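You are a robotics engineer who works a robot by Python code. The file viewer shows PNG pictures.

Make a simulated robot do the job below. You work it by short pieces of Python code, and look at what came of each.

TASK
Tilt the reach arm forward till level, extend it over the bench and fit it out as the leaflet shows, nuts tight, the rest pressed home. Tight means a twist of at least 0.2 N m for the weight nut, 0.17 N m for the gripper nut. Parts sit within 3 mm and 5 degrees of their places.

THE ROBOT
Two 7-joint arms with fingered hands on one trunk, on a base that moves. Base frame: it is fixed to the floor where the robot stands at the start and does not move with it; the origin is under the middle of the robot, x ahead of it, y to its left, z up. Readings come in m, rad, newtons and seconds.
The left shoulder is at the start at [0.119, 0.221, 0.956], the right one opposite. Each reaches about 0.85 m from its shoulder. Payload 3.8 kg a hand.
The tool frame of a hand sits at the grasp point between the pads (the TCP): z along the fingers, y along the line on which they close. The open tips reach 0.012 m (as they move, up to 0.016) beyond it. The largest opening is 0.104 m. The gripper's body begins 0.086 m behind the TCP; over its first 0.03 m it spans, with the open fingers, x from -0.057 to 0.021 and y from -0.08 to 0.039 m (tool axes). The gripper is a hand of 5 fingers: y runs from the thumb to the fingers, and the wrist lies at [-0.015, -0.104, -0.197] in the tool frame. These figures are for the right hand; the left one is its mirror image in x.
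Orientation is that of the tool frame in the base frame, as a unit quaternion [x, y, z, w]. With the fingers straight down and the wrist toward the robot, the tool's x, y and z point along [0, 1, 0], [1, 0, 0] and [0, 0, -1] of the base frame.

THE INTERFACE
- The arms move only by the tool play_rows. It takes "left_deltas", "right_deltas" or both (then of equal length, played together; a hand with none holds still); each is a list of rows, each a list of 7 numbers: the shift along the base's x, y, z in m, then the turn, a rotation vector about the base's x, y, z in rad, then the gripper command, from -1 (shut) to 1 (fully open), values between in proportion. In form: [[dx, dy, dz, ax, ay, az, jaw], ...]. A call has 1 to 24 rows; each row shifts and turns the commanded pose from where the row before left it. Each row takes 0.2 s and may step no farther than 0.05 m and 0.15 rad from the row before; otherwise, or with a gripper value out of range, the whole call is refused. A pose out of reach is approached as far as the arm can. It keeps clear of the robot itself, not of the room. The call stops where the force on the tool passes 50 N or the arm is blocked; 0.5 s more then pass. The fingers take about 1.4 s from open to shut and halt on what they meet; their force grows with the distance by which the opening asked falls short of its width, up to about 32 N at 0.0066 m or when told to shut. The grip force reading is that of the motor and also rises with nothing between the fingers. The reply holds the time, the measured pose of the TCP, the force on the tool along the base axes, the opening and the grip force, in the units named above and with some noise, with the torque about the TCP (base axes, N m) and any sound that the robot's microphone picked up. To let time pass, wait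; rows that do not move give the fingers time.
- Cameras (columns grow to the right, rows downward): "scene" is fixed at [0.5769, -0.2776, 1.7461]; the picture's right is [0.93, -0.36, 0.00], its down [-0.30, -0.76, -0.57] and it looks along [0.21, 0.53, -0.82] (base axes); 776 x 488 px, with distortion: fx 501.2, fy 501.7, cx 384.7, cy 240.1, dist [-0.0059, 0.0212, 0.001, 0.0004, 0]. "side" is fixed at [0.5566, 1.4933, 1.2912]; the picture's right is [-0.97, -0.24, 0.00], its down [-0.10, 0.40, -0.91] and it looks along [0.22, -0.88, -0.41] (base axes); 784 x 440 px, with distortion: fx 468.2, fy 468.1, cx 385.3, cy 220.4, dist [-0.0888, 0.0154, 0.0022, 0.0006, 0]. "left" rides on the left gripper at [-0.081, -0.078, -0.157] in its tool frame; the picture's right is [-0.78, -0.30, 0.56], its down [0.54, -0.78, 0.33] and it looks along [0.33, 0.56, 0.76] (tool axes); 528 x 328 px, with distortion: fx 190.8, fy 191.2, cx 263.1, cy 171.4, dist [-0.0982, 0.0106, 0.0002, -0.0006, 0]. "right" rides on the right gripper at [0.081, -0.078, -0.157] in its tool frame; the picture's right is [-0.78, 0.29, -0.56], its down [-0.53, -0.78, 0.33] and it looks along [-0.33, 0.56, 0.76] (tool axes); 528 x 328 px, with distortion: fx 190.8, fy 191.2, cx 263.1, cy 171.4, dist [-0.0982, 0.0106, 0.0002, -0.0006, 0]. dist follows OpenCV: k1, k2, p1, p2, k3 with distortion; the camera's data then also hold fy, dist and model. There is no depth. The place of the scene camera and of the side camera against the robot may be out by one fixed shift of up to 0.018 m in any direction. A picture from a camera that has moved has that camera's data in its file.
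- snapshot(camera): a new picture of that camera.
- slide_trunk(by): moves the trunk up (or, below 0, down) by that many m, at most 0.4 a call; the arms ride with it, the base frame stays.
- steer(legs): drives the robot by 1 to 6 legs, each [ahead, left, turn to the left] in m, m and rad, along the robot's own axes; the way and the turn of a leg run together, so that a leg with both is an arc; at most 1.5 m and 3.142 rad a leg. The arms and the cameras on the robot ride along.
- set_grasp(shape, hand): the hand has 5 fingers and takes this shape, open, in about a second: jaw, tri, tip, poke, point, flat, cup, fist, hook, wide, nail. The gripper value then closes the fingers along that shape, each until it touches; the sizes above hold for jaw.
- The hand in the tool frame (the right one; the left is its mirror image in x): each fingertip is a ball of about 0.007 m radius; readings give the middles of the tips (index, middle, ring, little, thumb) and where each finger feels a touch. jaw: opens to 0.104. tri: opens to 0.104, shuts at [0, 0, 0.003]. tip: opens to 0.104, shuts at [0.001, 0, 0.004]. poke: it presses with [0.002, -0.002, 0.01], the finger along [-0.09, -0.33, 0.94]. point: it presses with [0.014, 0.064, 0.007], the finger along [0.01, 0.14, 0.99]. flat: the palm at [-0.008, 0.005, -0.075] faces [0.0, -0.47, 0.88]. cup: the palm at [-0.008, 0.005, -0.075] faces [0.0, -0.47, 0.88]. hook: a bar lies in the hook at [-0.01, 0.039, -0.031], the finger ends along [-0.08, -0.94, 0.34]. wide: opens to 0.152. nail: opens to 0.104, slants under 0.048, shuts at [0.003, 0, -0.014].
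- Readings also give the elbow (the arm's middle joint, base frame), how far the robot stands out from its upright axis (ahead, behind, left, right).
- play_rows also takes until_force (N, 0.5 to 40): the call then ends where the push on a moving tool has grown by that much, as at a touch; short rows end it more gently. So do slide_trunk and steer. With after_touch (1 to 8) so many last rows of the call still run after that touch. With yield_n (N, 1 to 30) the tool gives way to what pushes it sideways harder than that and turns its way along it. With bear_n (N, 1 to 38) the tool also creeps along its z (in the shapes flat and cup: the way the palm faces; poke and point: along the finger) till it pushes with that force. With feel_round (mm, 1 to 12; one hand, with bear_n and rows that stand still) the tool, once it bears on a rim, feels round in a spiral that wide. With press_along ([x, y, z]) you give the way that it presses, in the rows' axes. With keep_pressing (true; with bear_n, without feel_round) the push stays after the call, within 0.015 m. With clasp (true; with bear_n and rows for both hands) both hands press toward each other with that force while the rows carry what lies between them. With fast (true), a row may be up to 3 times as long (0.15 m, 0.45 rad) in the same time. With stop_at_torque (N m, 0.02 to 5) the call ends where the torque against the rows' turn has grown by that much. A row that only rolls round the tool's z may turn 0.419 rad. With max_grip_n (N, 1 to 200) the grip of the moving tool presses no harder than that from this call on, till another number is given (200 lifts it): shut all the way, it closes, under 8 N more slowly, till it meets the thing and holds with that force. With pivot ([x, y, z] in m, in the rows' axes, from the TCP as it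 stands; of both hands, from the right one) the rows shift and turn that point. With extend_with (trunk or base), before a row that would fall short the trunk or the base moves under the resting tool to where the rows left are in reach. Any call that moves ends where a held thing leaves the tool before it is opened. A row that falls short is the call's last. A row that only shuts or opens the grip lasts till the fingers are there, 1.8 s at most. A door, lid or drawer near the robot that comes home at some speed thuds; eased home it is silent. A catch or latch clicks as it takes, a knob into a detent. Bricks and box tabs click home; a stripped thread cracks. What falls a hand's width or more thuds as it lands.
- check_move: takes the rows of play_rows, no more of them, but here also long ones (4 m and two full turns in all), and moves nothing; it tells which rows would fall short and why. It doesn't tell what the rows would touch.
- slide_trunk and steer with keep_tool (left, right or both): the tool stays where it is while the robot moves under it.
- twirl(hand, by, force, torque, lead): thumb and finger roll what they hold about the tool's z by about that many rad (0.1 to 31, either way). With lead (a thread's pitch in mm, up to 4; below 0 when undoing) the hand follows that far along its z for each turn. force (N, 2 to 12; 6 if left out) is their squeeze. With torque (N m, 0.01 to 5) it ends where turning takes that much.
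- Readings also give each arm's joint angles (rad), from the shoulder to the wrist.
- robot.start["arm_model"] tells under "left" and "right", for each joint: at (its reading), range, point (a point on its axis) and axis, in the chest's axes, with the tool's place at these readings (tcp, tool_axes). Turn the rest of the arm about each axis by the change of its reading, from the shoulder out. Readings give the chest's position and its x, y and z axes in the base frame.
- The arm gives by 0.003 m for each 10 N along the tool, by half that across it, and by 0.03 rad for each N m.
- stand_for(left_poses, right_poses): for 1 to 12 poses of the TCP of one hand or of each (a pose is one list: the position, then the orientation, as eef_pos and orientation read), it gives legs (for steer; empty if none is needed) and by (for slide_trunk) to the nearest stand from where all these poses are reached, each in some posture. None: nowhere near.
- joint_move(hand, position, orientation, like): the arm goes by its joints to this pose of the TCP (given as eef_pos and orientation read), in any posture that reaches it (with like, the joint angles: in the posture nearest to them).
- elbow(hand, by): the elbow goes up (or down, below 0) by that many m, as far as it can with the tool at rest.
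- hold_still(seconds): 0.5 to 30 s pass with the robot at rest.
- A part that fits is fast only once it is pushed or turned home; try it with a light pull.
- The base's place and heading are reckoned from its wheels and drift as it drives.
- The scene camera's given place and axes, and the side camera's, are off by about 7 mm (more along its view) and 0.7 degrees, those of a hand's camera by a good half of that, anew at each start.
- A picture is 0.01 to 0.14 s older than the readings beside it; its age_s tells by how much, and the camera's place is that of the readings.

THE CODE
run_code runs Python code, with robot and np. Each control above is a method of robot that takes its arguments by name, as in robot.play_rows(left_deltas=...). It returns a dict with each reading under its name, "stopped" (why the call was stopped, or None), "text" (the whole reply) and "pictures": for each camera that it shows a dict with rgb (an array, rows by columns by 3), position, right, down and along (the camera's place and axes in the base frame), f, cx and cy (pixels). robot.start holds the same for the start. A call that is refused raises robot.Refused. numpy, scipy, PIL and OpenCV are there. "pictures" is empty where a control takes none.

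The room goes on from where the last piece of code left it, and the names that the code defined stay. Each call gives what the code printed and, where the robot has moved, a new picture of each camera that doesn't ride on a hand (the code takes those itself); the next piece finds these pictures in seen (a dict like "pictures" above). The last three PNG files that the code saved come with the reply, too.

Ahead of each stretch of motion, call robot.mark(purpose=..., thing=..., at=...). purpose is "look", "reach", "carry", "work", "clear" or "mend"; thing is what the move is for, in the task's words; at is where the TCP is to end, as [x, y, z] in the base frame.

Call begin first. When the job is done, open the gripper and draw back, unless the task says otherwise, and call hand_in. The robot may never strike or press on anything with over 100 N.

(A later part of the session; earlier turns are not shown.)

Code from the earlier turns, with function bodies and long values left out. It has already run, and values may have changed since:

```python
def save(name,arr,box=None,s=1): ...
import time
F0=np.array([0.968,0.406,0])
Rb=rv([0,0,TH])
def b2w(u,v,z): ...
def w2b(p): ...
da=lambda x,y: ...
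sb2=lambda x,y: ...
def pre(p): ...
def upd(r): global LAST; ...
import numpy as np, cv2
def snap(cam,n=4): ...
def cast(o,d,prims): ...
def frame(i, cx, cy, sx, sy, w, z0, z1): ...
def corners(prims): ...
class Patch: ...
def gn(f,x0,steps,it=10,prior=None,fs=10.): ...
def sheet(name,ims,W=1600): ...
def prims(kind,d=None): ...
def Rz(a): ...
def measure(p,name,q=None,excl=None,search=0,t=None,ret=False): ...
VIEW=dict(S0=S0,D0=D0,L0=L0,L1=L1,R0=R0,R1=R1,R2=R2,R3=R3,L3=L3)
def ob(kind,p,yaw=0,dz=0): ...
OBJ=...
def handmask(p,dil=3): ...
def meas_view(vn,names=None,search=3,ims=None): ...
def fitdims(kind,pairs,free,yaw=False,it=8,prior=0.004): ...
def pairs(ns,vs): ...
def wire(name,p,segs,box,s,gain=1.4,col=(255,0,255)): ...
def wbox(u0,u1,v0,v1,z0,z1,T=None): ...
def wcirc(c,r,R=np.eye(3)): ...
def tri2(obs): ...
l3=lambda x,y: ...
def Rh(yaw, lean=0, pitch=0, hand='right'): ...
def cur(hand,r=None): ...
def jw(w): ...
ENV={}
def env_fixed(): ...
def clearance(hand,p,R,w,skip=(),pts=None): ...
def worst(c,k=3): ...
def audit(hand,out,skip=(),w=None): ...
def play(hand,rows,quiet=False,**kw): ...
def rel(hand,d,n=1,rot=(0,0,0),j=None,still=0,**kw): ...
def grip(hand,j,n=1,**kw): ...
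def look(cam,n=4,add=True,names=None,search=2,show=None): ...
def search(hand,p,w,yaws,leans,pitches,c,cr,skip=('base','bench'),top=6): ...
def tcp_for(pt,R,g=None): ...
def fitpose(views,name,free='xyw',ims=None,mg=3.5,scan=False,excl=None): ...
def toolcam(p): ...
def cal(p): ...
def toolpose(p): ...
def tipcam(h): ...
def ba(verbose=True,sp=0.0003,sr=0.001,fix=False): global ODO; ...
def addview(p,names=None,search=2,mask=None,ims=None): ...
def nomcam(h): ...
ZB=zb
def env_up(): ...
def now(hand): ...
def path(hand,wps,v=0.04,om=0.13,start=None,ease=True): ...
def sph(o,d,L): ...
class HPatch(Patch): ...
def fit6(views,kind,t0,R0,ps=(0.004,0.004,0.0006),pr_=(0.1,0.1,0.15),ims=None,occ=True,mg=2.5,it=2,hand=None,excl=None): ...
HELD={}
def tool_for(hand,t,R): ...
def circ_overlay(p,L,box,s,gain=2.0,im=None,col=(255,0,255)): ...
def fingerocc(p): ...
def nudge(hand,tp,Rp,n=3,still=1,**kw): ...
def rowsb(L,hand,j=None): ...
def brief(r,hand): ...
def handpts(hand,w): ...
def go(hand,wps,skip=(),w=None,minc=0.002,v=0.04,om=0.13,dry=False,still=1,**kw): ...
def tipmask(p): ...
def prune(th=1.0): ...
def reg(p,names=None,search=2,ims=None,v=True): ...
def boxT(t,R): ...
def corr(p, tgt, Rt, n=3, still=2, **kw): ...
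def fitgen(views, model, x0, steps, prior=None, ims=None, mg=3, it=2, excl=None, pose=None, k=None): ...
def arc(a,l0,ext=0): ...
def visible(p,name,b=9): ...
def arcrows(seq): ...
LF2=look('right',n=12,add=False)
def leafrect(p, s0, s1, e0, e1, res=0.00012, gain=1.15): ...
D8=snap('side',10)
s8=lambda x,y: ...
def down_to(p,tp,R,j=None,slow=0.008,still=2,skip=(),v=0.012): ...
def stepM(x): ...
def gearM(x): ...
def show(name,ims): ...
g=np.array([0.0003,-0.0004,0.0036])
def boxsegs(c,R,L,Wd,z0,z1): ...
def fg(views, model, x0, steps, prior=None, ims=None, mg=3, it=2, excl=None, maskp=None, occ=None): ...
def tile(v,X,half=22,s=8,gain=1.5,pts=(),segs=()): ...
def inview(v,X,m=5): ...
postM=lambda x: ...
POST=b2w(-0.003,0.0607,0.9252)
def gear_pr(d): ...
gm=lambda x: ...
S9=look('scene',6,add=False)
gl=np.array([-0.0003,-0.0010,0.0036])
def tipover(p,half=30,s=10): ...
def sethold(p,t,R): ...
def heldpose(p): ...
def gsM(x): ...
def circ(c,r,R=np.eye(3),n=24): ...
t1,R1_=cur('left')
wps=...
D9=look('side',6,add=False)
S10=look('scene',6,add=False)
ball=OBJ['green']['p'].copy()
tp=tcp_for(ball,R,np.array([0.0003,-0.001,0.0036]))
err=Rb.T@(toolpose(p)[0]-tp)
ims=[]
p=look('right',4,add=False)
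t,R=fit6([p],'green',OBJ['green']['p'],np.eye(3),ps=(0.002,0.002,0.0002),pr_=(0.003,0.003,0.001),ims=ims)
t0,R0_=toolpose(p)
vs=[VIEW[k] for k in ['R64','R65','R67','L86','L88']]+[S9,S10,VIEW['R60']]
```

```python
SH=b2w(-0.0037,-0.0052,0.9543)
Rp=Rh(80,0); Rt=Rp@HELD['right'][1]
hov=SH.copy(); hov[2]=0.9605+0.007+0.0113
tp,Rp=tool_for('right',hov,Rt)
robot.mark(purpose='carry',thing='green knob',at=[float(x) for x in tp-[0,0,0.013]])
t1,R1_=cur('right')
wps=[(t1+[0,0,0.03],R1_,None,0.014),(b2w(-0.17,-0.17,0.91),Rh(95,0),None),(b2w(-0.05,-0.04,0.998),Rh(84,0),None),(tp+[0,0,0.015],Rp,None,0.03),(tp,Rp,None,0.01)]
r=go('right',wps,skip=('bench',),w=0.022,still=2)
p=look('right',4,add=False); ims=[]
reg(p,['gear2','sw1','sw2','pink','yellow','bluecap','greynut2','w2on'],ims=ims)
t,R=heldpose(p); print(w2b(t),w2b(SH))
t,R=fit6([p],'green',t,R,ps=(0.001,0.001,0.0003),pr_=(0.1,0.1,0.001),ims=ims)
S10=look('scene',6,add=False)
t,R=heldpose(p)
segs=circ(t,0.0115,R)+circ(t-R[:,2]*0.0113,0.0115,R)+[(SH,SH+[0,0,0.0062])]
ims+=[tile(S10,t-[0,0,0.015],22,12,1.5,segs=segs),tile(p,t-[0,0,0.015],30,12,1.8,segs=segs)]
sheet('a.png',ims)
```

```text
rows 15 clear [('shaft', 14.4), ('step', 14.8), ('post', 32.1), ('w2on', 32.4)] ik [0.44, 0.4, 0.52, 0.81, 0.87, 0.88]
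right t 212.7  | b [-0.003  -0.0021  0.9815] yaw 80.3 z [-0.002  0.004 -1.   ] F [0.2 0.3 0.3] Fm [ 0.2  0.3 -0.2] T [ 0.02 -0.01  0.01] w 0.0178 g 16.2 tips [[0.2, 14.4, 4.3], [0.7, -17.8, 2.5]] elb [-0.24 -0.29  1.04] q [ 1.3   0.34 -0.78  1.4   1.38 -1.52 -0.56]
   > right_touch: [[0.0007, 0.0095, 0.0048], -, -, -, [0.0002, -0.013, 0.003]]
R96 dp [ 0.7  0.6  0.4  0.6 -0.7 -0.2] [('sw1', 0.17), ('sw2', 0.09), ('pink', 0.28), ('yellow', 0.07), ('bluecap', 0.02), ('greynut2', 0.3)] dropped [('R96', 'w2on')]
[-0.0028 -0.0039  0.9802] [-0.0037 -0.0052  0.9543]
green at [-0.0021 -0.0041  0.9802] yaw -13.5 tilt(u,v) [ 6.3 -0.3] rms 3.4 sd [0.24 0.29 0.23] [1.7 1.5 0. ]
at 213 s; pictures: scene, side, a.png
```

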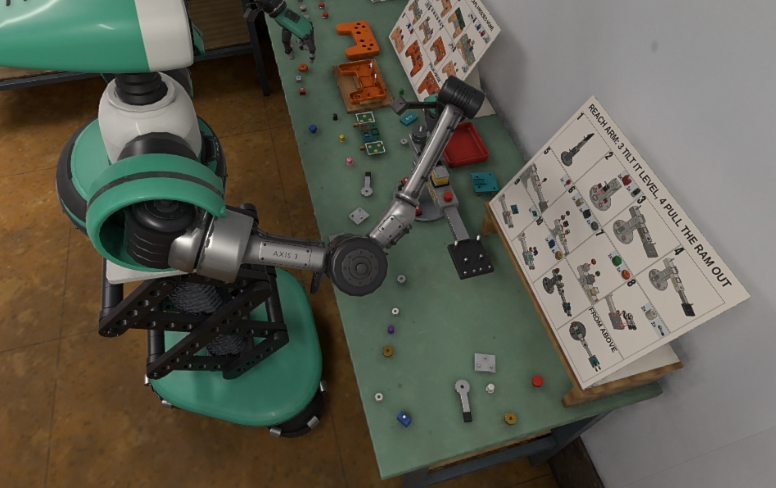

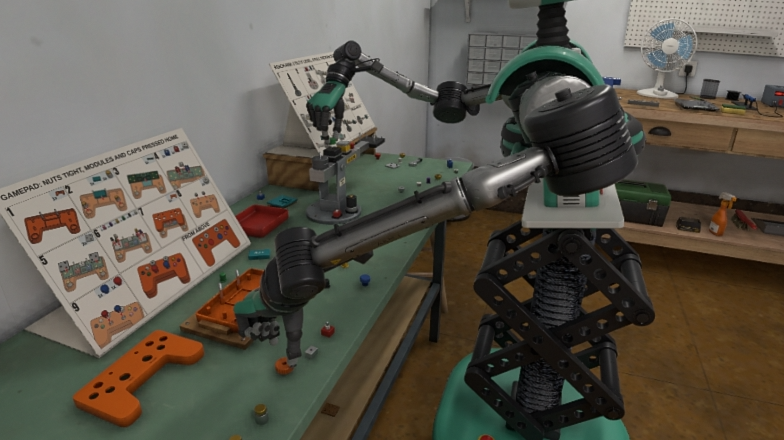

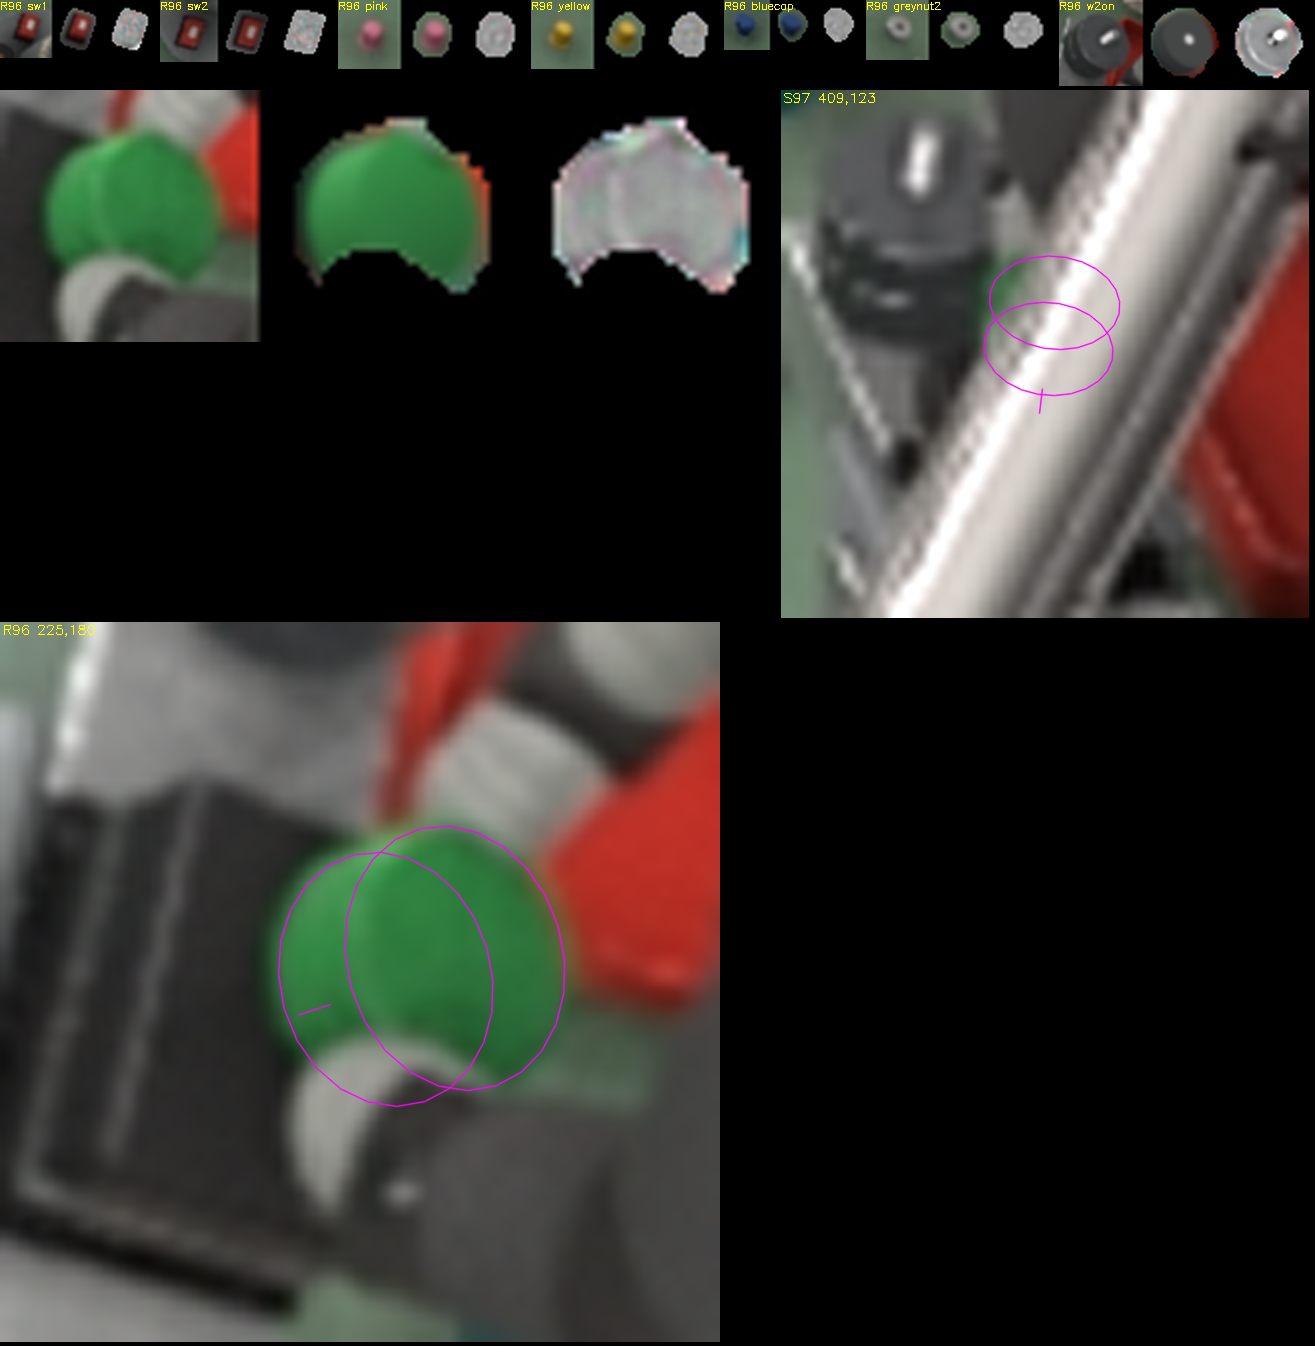

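```python
LM=['sw1','sw2','pink','yellow','bluecap','greynut2']
tg=SH.copy(); tg[2]=0.975
r=corr(p,tg,Rt,n=1,still=1)
p=look('right',4,add=False); reg(p,LM)
t,R=heldpose(p); d=Rb.T@(SH-t); print(w2b(t),d)
if np.hypot(*d[:2])<0.0015:
    robot.mark(purpose='work',thing='green knob',at=[float(x) for x in toolpose(p)[0]-[0,0,0.009]])
    r=play('right',rowsb([[d[0]*.7,d[1]*.7,-0.0015]]+[[0,0,-0.0015]]*9,'right'),until_force=7)
    p=look('right',4,add=False); reg(p,LM)
    t,R=heldpose(p); print(w2b(t),w2b(SH))
    segs=circ(t,0.0115,R)+circ(t-R[:,2]*0.0113,0.0115,R)+[(SH,SH+[0,0,0.0062])]
    sheet('a.png',[tile(p,t-[0,0,0.01],30,12,1.8,segs=segs),tile(look('side',6,add=False),t-[0,0,0.01],20,16,1.4,segs=segs)])
```

```text
corr [-0.9 -1.3 -5.2] [-0.2 -0.2 -0.2]
right t 213.4  | b [-0.0049 -0.0043  0.9762] yaw 80.3 z [-0.002  0.006 -1.   ] F [ 0.2 -0.2 -0.7]  T [0.03 0.02 0.03] w 0.0178 g 15.8 tips [[0.2, 14.4, 4.3], [0.7, -17.8, 2.5]] elb [-0.24 -0.29  1.03] q [ 1.29  0.35 -0.78  1.41  1.37 -1.52 -0.56]
   > right_touch: [[0.0012, 0.0101, 0.0039], -, -, -, [-0.0001, -0.0123, 0.0036]]
R98 dp [ 0.   0.2  0.   0.3 -0.1 -0.3] [('sw1', 0.09), ('sw2', 0.09), ('pink', 0.13), ('yellow', 0.16), ('bluecap', 0.01), ('greynut2', 0.24)] dropped []
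[-0.0042 -0.0059  0.9754] [ 0.0005  0.0007 -0.0211]
right t 215.7 STOP stopped in row 9 (right hand): the force on the tool changed by as much as was asked; the  | b [-0.0047 -0.0036  0.9679] yaw 80.3 z [ 0.002  0.006 -1.   ] F [ 1.5 -1.1  3. ]  T [-0.02 -0.03  0.02] w 0.0175 g 16.0 tips [[0.2, 14.4, 4.3], [0.7, -17.8, 2.5]] elb [-0.25 -0.3   1.03] q [ 1.27  0.35 -0.78  1.42  1.36 -1.51 -0.57]
   > right_touch: [[0.0013, 0.0107, 0.0044], -, -, -, [0.0003, -0.0137, 0.0028]]
R99 dp [ 0.5  1.   0.6  1.1 -0.4 -0.3] [('sw1', 0.08), ('sw2', 0.01), ('pink', 0.12), ('yellow', 0.24), ('bluecap', 0.03), ('greynut2', 0.29)] dropped []
[-0.0044 -0.0052  0.9675] [-0.0037 -0.0052  0.9543]
at 216 s; pictures: scene, side, a.png
```

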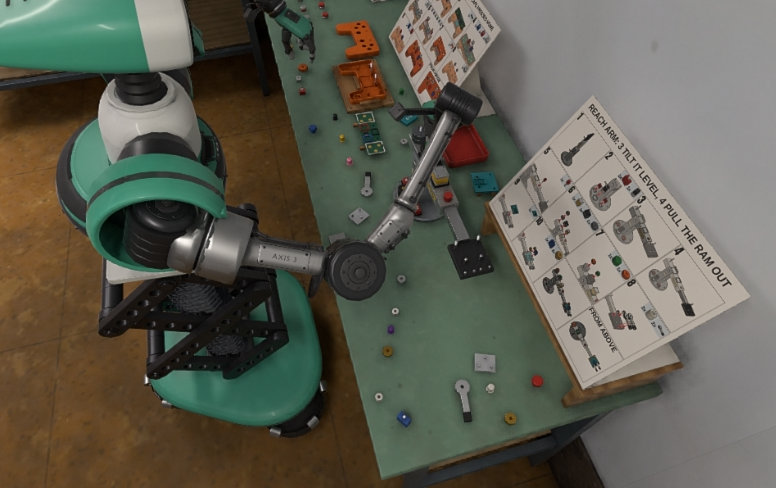

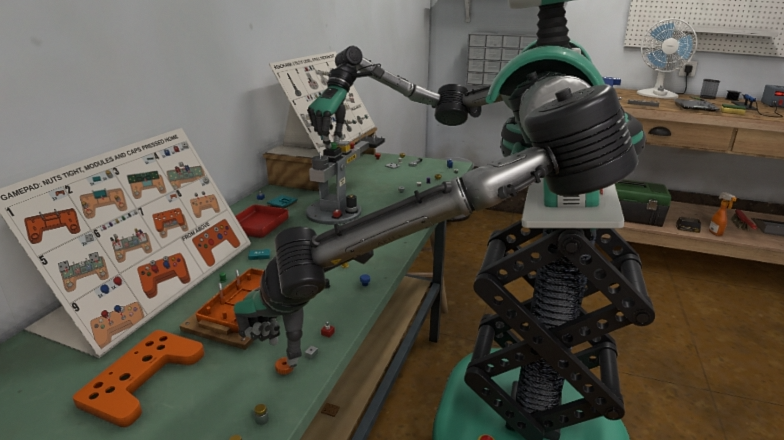

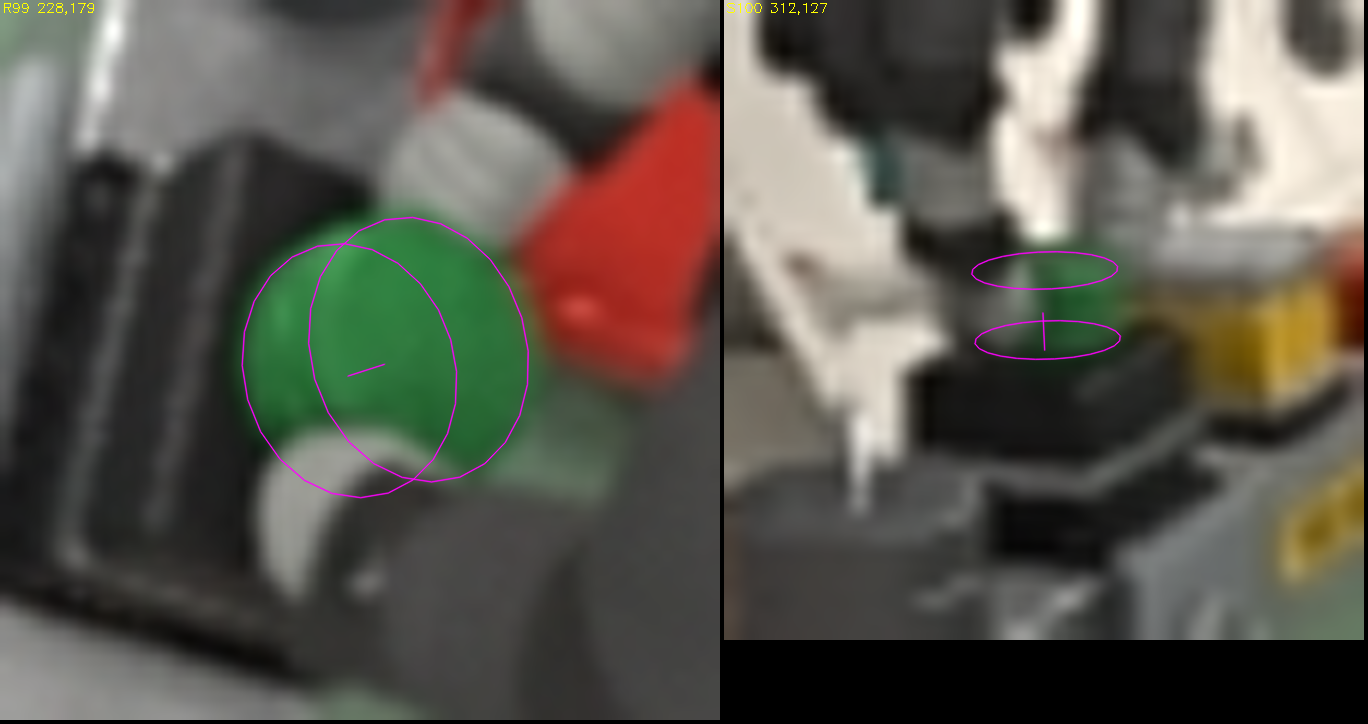

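```python
r=play('right',rowsb([[0.0002,-0.0001,-0.001]]*2+[[0,0,-0.001]]*8,'right'),until_force=10)
p=look('right',4,add=False); reg(p,LM)
t,R=heldpose(p); print(w2b(t),w2b(SH))
ims=[]; fit6([p],'green',t,R,ps=(0.0003,0.0003,0.002),pr_=(0.01,0.01,0.001),ims=ims)
segs=circ(t,0.0115,R)+circ(t-R[:,2]*0.0113,0.0115,R)+[(SH,SH+[0,0,0.0062])]
sheet('a.png',[tile(p,t-[0,0,0.01],30,12,1.8,segs=segs),tile(look('side',6,add=False),t-[0,0,0.01],20,16,1.4,segs=segs)])
```

```text
right t 218.0 STOP stopped in row 9 (right hand): the force on the tool changed by as much as was asked; the  | b [-0.0038 -0.0034  0.9676] yaw 80.2 z [ 0.006  0.002 -1.   ] F [ 1.8 -0.6  2.5]  T [ 0.03 -0.06  0.01] w 0.0174 g 15.7 tips [[0.2, 14.4, 4.3], [1.0, -18.2, 2.5]] elb [-0.24 -0.29  1.03] q [ 1.27  0.35 -0.78  1.41  1.36 -1.5  -0.57]
   > right_touch: [[0.0007, 0.0097, 0.0045], -, -, -, [0.0012, -0.0129, 0.0031]]
   > heard: snap
R101 dp [ 0.1  0.1  0.2  0.2 -0.2 -0.1] [('sw1', 0.1), ('sw2', 0.04), ('pink', 0.16), ('yellow', 0.19), ('bluecap', 0.17), ('greynut2', 0.25)] dropped []
[-0.0037 -0.0052  0.9667] [-0.0037 -0.0052  0.9543]
green at [-0.0039 -0.0049  0.9673] yaw -13.5 tilt(u,v) [-0.1 -0.5] rms 3.9 sd [0.2  0.19 0.31] [0.5 0.5 0.1]
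at 218 s; pictures: scene, side, a.png
```

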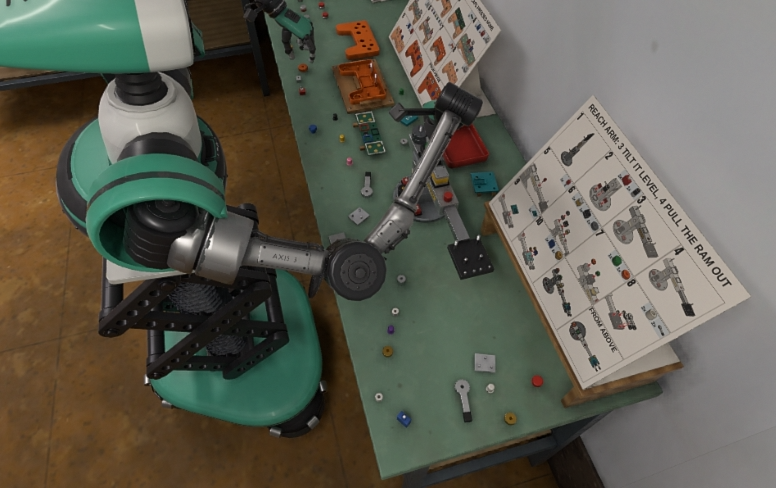

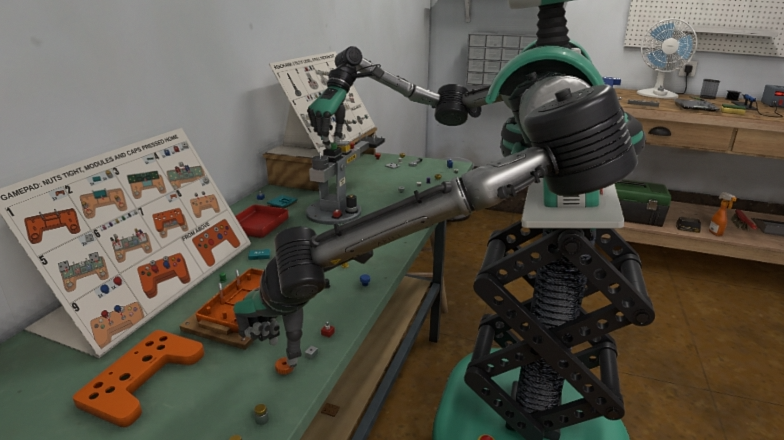

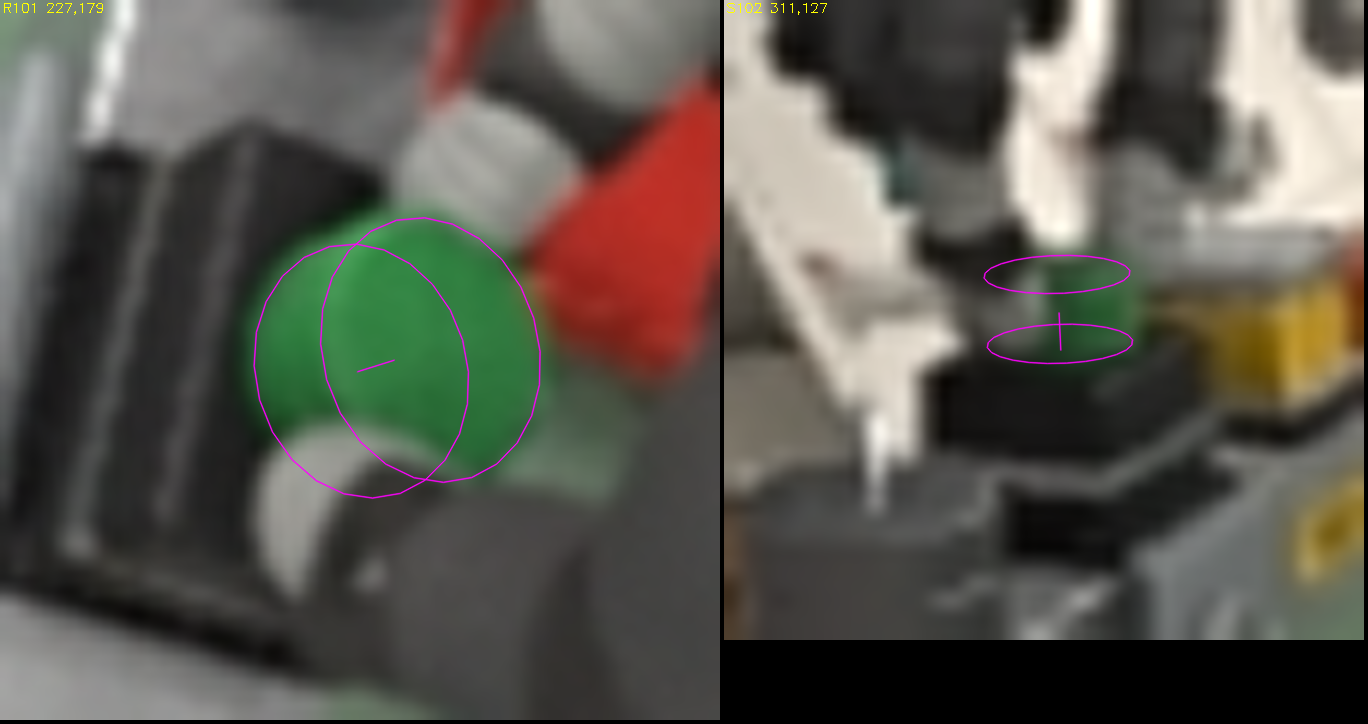

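```python
r=play('right',rowsb([[0,0,0.0018]]*2+[[0,0,0]]*3,'right'))
p=look('right',4,add=False); reg(p,LM); pR=p
t,R=heldpose(p); print(w2b(t),w2b(SH))
X=b2w(-0.003,-0.262,0.915)
vs=[v for k,v in VIEW.items() if k in ('L76','L80','L86','R43','R41','R42','R46','R47','R49','R51') and inview(v,X)]+[S9]
print([v['name'] for v in vs], LF2.get('name'))
pts=[b2w(-0.003+s*0.024,-0.232,z) for s in(-1,1) for z in (0.913,0.945)]+[b2w(-0.003+s*0.016,-0.272,z) for s in(-1,1) for z in (0.913,0.93)]
sheet('a.png',[tile(v,X,65 if v['cam']!='scene' else 32,4 if v['cam']!='scene' else 8,1.6,pts=pts) for v in vs])
```

```text
right t 219.5  | b [-0.005  -0.0027  0.9698] yaw 80.2 z [ 0.004  0.002 -1.   ] F [-0.6 -0.3 -2.6] Fm [-0.5 -0.6 -2.3] T [ 0.01 -0.02  0.  ] w 0.0176 g 15.9 tips [[0.2, 14.4, 4.3], [1.0, -18.2, 2.5]] elb [-0.24 -0.29  1.03] q [ 1.27  0.35 -0.78  1.41  1.36 -1.51 -0.57]
   > right_touch: [[0.0012, 0.0097, 0.0043], -, -, -, [-0.0001, -0.0129, 0.0029]]
R103 dp [ 0.1 -0.1  0.1  0.1 -0.1 -0.1] [('sw1', 0.07), ('sw2', 0.08), ('pink', 0.15), ('yellow', 0.16), ('bluecap', 0.05), ('greynut2', 0.29)] dropped []
[-0.0035 -0.0055  0.9675] [-0.0037 -0.0052  0.9543]
['R41', 'R42', 'L76', 'L80', 'L86', 'S71'] R42
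at 219 s; pictures: scene, side, a.png
```

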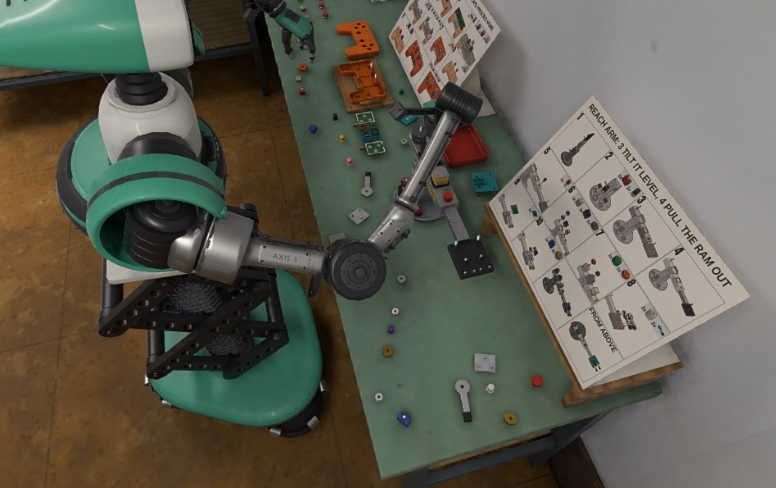

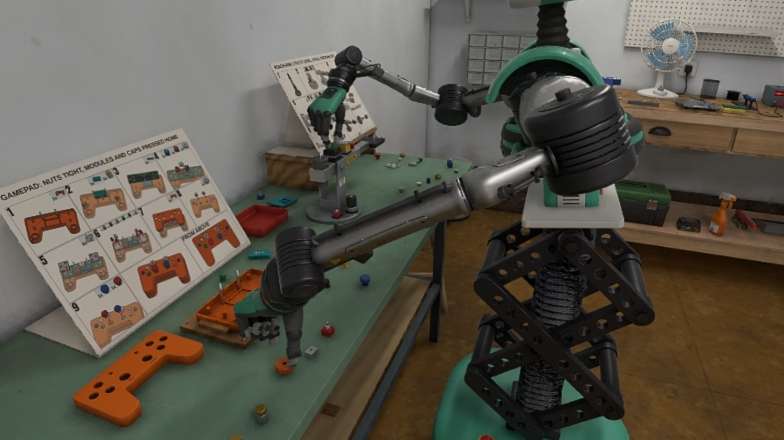

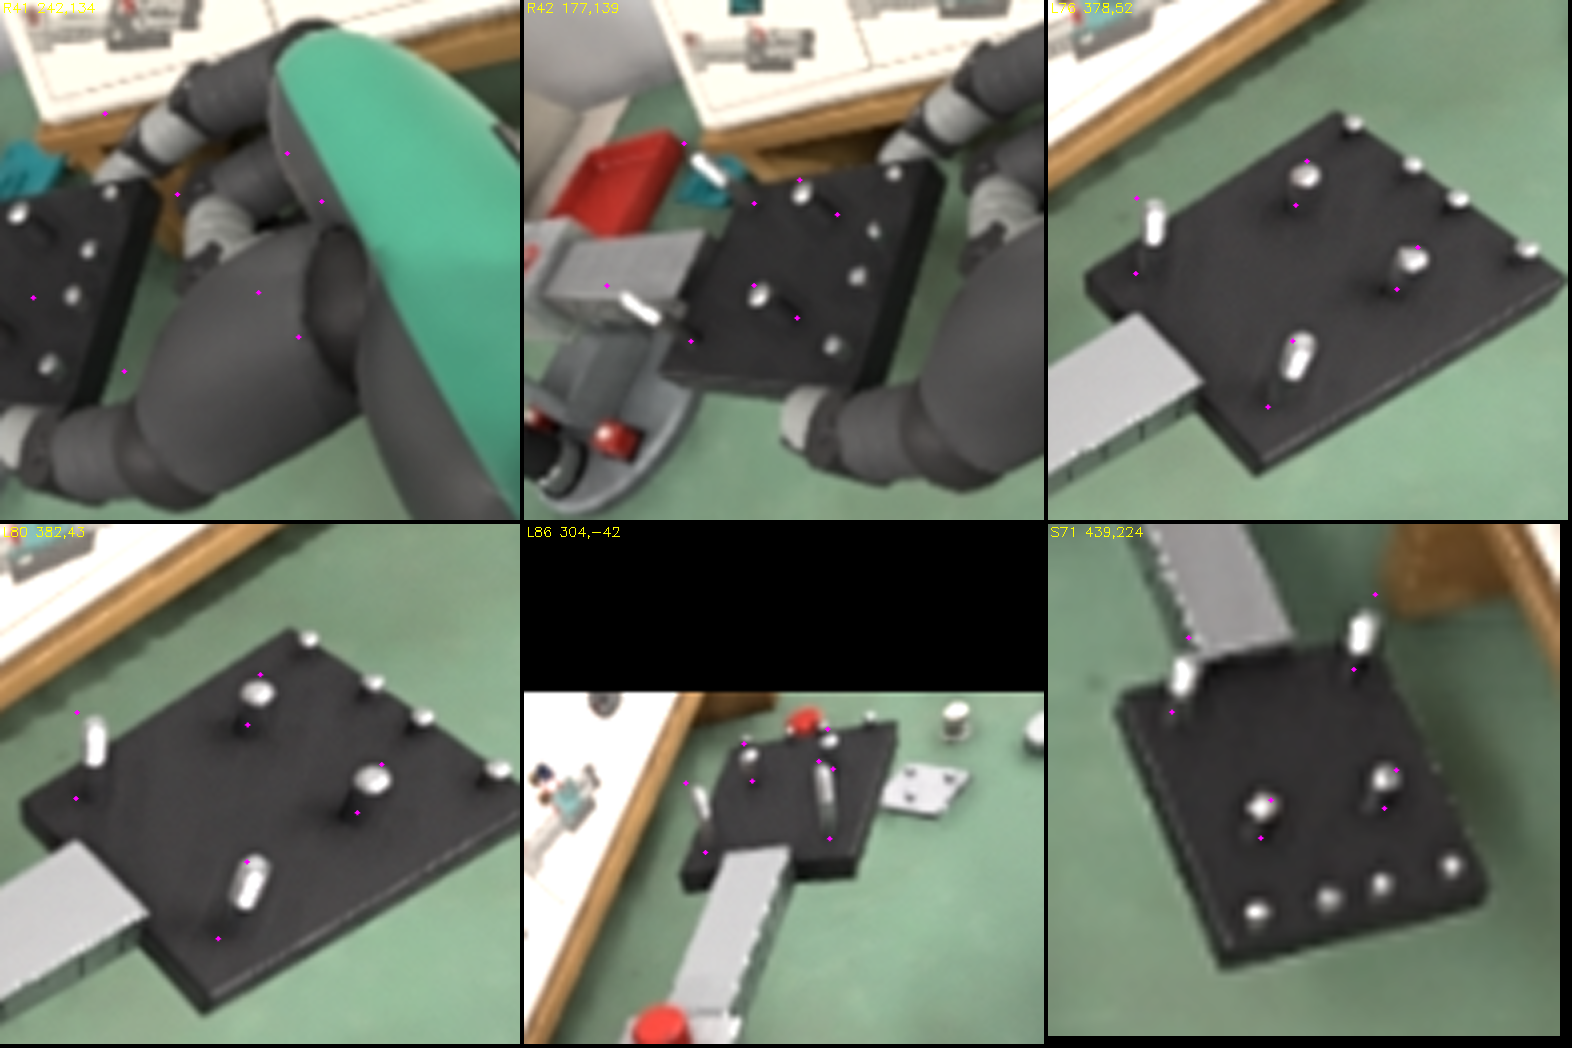

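```python
HN=['u0','vf','vr','hw','zt','th','sdu','sv','sz','sz1','sr','pdu','pv','pz','pr','g1','g2','gv','gz','gr','yaw']
def headpr(x):
    d=dict(zip(HN,x)); u0=0
    P=[('box',0,0,(d['vf']+d['vr'])/2,2*d['hw'],d['vr']-d['vf'],d['zt']-d['th'],d['zt'])]
    for s in(-1,1):
        P+=[('cyl',1,s*d['sdu'],d['sv'],d['sr'],d['zt'],d['sz1'],0,1),('cyl',2,s*d['sdu'],d['sv'],d['sr'],d['sz1'],d['sz'],0,1)]
        P+=[('cyl',3,s*d['pdu'],d['pv'],d['pr'],d['zt'],d['pz']-0.001,0,1),('cyl',4,s*d['pdu'],d['pv'],d['pr'],d['pz']-0.001,d['pz'],0,1)]
        for gk in('g1','g2'): P+=[('cyl',5,s*d[gk],d['gv'],d['gr'],d['zt'],d['gz']-0.0007,0,1),('cyl',6,s*d[gk],d['gv'],d['gr'],d['gz']-0.0007,d['gz'],0,1)]
    P+=[('box',7,0,d['vr']+0.04,0.028,0.08,0.897,0.9175)]
    return P
def headM(x): return headpr(x),Rb@Rz(x[20]),F0+Rb@np.array([x[0],0,0])
XH0=np.array([-0.0035,-0.303,-0.224,0.034,0.913,0.010,0.023,-0.235,0.940,0.927,0.0025,0.016,-0.272,0.926,0.003,0.0065,0.0255,-0.298,0.921,0.002,0.0])
ims=[]
t_=time.time()
XH=fg([VIEW['L76'],VIEW['L80'],S9],headM,XH0,[.0003]*20+[.002],ims=ims,prior=[.003]*20+[.01],mg=2.5,maskp=lambda x:headpr(x)[:-1],it=1)
print(dict(zip(HN,np.round(XH,4))),time.time()-t_)
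sheet('a.png',ims)
```

```text
x [-0.0044 -0.2972 -0.2233  0.0328  0.9145  0.0148  0.023  -0.2354  0.9397  0.9269  0.0016  0.0155 -0.2711  0.9267  0.0027  0.0064  0.0247 -0.2953  0.9199
  0.0003  0.0012] sd [0.08 0.08 0.04 0.04 0.09 0.18 0.03 0.04 0.13 0.12 0.03 0.03 0.06 0.08 0.03 0.05 0.05 0.05 0.15 0.02 0.32] rms 6.0
{'u0': np.float64(-0.0044), 'vf': np.float64(-0.2972), 'vr': np.float64(-0.2233), 'hw': np.float64(0.0328), 'zt': np.float64(0.9145), 'th': np.float64(0.0148), 'sdu': np.float64(0.023), 'sv': np.float64(-0.2354), 'sz': np.float64(0.9397), 'sz1': np.float64(0.9269), 'sr': np.float64(0.0016), 'pdu': np.float64(0.0155), 'pv': np.float64(-0.2711), 'pz': np.float64(0.9267), 'pr': np.float64(0.0027), 'g1': np.float64(0.0064), 'g2': np.float64(0.0247), 'gv': np.float64(-0.2953), 'gz': np.float64(0.9199), 'gr': np.float64(0.0003), 'yaw': np.float64(0.0012)} 233.46536564826965
at 219 s; pictures: a.png
```

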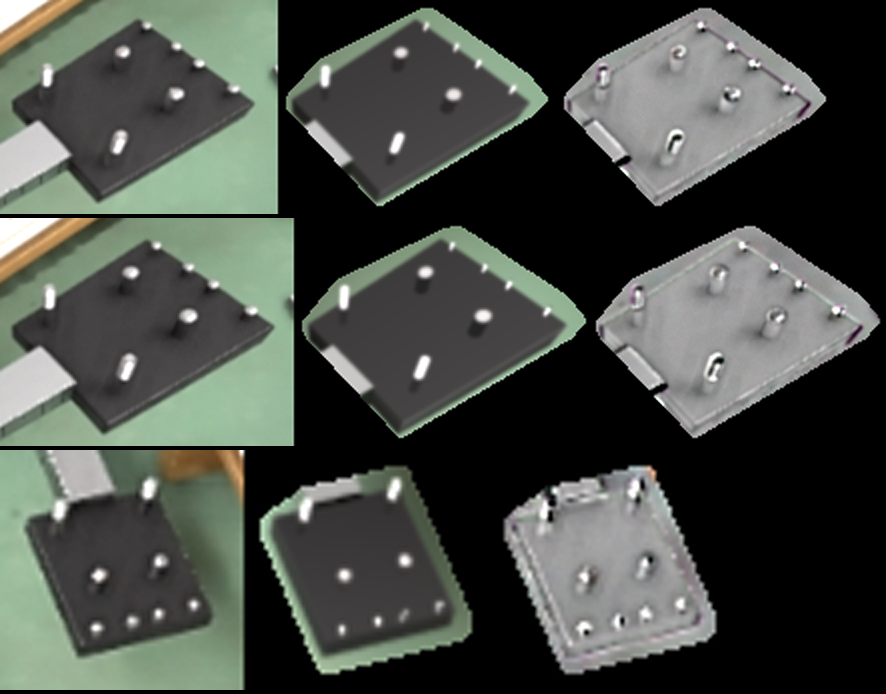

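```python
OBJ['green2']=dict(kind='green',p=b2w(-0.0037,-0.0052,0.967),yaw=0.); ENV.pop('shaft')
HU=-0.0038
ENV.pop('studs'); ENV['headp']=(HU-0.034,HU+0.034,-0.300,-0.223,0.90,0.9135); ENV['ram']=(HU-0.0145,HU+0.0145,-0.224,-0.14,0.897,0.9185)
for s,nm in((-1,'N'),(1,'F')):
    ENV['stud'+nm]=(HU+s*0.023-0.0025,HU+s*0.023+0.0025,-0.238,-0.233,0.91,0.941)
    ENV['piv'+nm]=(HU+s*0.0155-0.003,HU+s*0.0155+0.003,-0.274,-0.268,0.91,0.927)
    for i,gu in enumerate((0.0064,0.0247)): ENV['g%s%d'%(nm,i)]=(HU+s*gu-0.002,HU+s*gu+0.002,-0.2973,-0.2933,0.91,0.921)
t0,R0_=toolpose(pR)
robot.mark(purpose='clear',thing='green knob',at=[float(x) for x in t0+[0,0,0.035]])
r=play('right',rowsb([[0,0,-0.0005]],'right',jw(0.034)),quiet=True)
R=Rh(95,0); ball=OBJ['spacer1']['p'].copy(); ball[2]=ZB+0.0086
tp=tcp_for(ball,R,g)
t1,R1_=cur('right')
robot.mark(purpose='reach',thing='first white spacer',at=[float(x) for x in tp])
wps=[(t1+[0,0,0.03],R1_,None,0.02),(b2w(-0.08,-0.10,0.985),Rh(85,0),None),(b2w(-0.15,-0.26,0.88),Rh(93,0),jw(0.028)),(tp+[0,0,0.03],R,jw(0.026),0.03)]
r=go('right',wps,skip=('green2','step'),still=2)
ims=[]
p=look('right',4,add=False); reg(p,['spacer1','greynut','purple','brass1','pink','yellow'],ims=ims); pR=p
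print('err',np.round(Rb.T@(toolpose(p)[0]-tp)*1e3,1),w2b(OBJ['spacer1']['p']))
S11=look('scene',6,add=False)
sheet('a.png',ims+[tile(S11,b2w(-0.0035,0,0.95),40,10,1.5)]); save('b.png',p['rgb'],None,2)
```

```text
rows 14 clear [('purple', 22.8), ('spacer1', 24.6), ('w2on', 26.0), ('post', 26.7)] ik [0.88, 0.84, 0.66, 0.6, 0.66, 0.67]
right t 224.4  | b [-0.1583 -0.2728  0.8212] yaw 94.9 z [-0.004 -0.004 -1.   ] F [ 0.6  0.2 -0.1] Fm [ 0.5 -0.2  0.4] T [-0.03 -0.   -0.02] w 0.0257 g 0.0 tips [[0.0, 20.0, 3.9], [-0.6, -22.8, 3.2]] elb [-0.45 -0.48  1.02] q [ 0.4   1.16 -0.34  1.85  1.78 -1.42 -1.29]
R104 dp [ 0.1  0.   0.  -0.3 -0.   0.2] [('purple', 0.14), ('brass1', 0.09), ('pink', 0.09)] dropped []
err [-0.2  1.7 29. ] [-0.1576 -0.2759  0.7899]
at 224 s; pictures: scene, side, a.png, b.png
```

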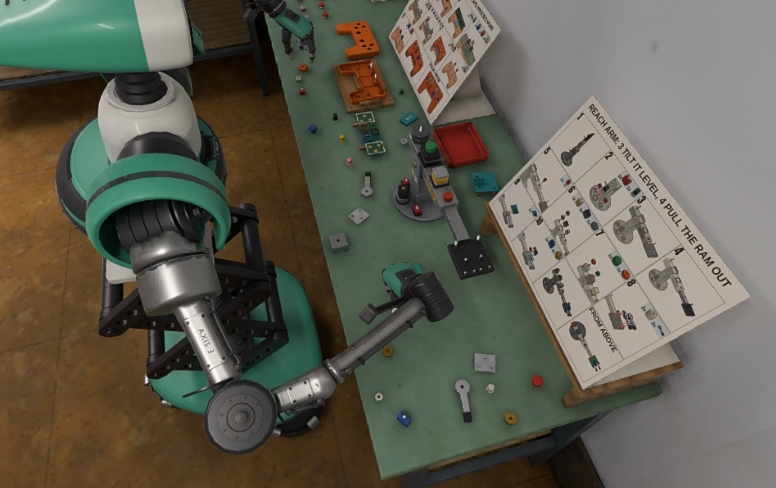

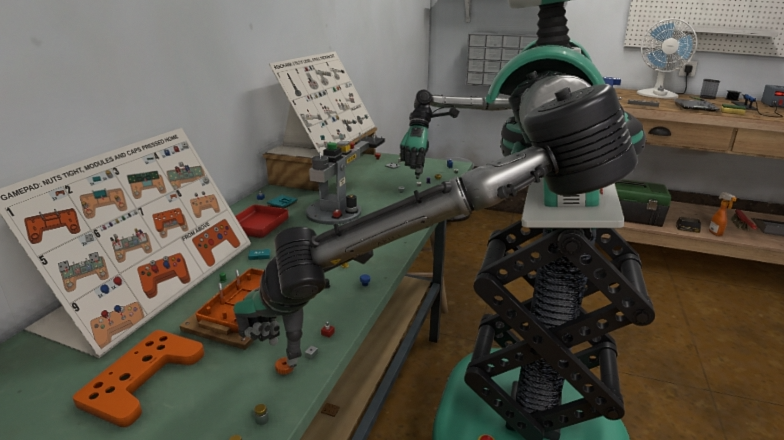

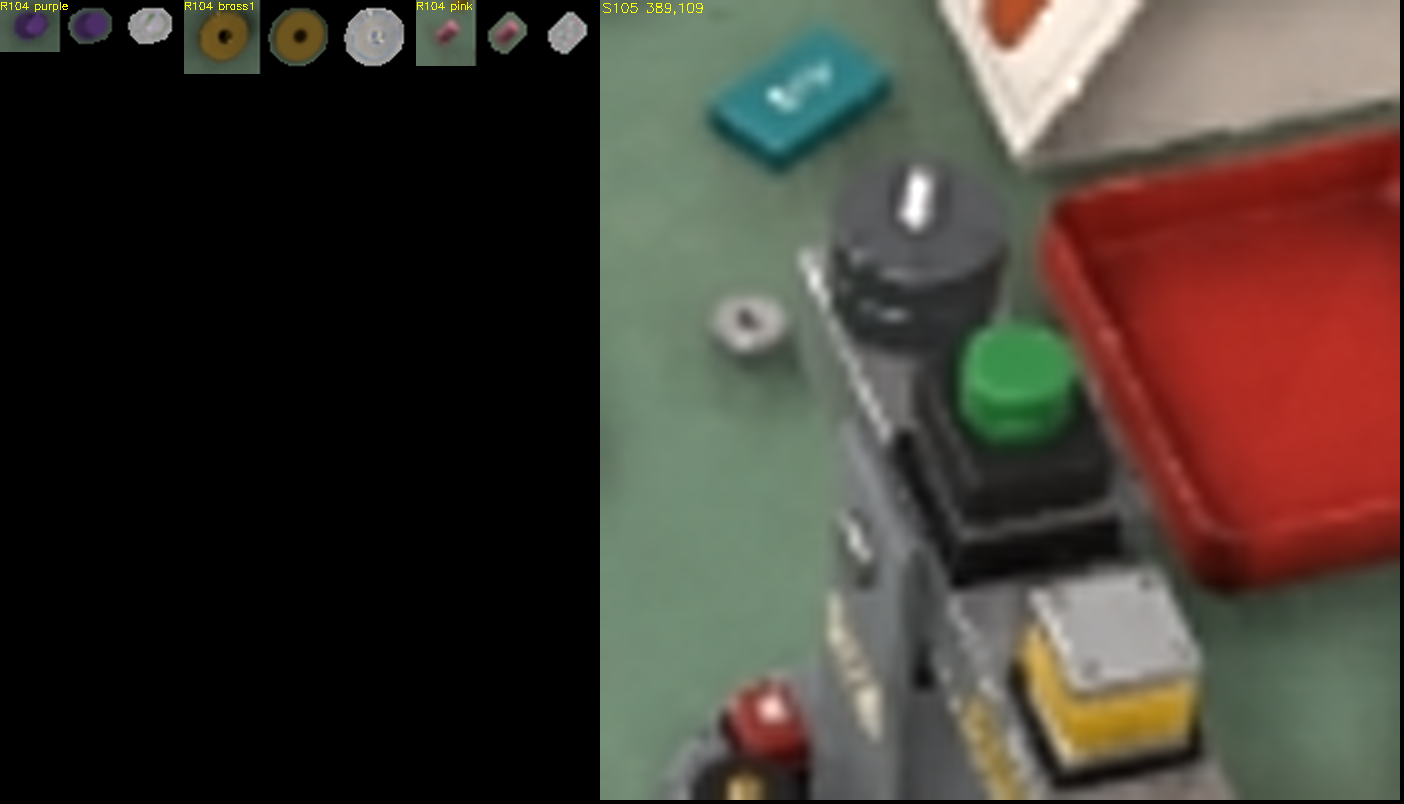

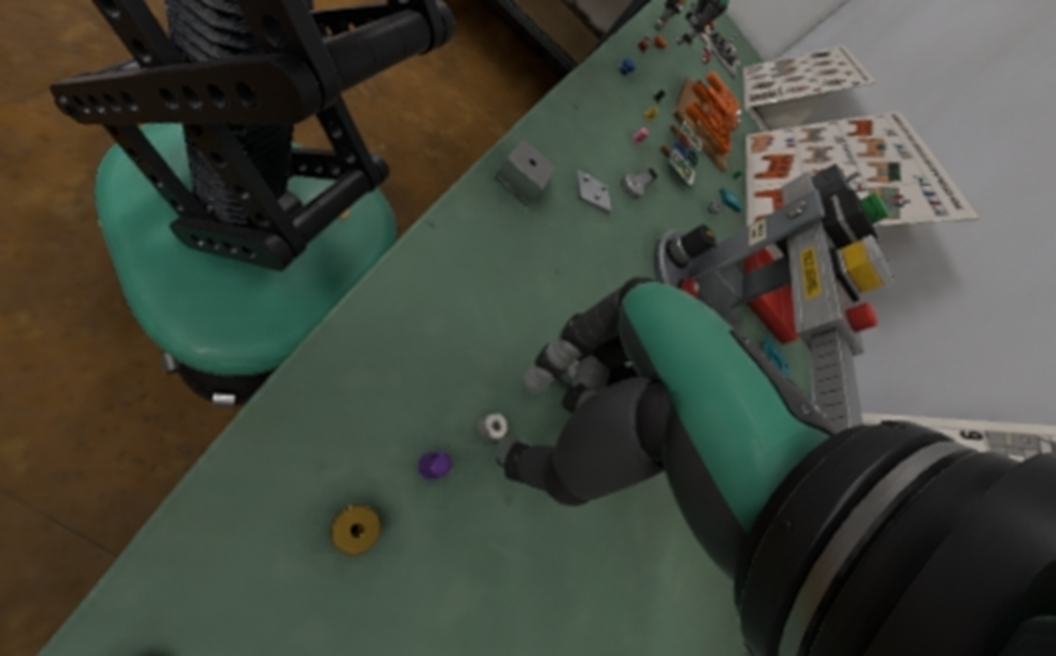

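```python
p=look('left',4,add=False); reg(p,['orange','bluecap'])
R=Rh(-30,0,0,'left'); ball=OBJ['orange']['p'].copy(); ball[2]-=0.0042
tp=tcp_for(ball,R,np.array([-0.0002,-0.0008,0.0035]))
robot.mark(purpose='reach',thing='orange nut',at=[float(x) for x in tp])
r=down_to(p,tp,R,skip=('orange',))
p=look('left',4,add=False); reg(p,['orange','bluecap'])
err=Rb.T@(toolpose(p)[0]-tp); print('err',np.round(err*1e3,1),w2b(OBJ['orange']['p']))
D9=look('side',6,add=False)
sheet('a.png',[tipover(p,40),tile(D9,OBJ['orange']['p'],25,14,1.3)])
```

```text
L106 dp [-0.2  0.   0.2 -0.1  0.1 -0. ] [('orange', 0.03), ('bluecap', 0.03)] dropped []
rows 5 clear [('bench', 2.0), ('gamepad', 36.4), ('shell', 89.4), ('bluecap', 230.0)] ik [0.72, 0.76, 0.76]
left t 225.9  | b [-0.1953  0.5679  0.7951] yaw -30.1 z [ 0.002  0.004 -1.   ] F [-0.7 -0.1 -0.3] Fm [ 0.3  0.1 -0.1] T [ 0.01  0.01 -0.01] w 0.0432 g 0.1 tips [[0.5, 27.8, 4.6], [0.2, -30.2, 3.0]] elb [-0.54  0.52  1.15] q [ 1.23  1.79 -1.61  1.54  2.44 -0.72 -1.31]
L107 dp [ 0.2 -0.2  0.1 -0.1 -0.1 -0. ] [('orange', 0.02)] dropped []
err [ 0.3 -0.1  0.2] [-0.1966  0.5675  0.794 ]
at 226 s; pictures: scene, side, a.png
```

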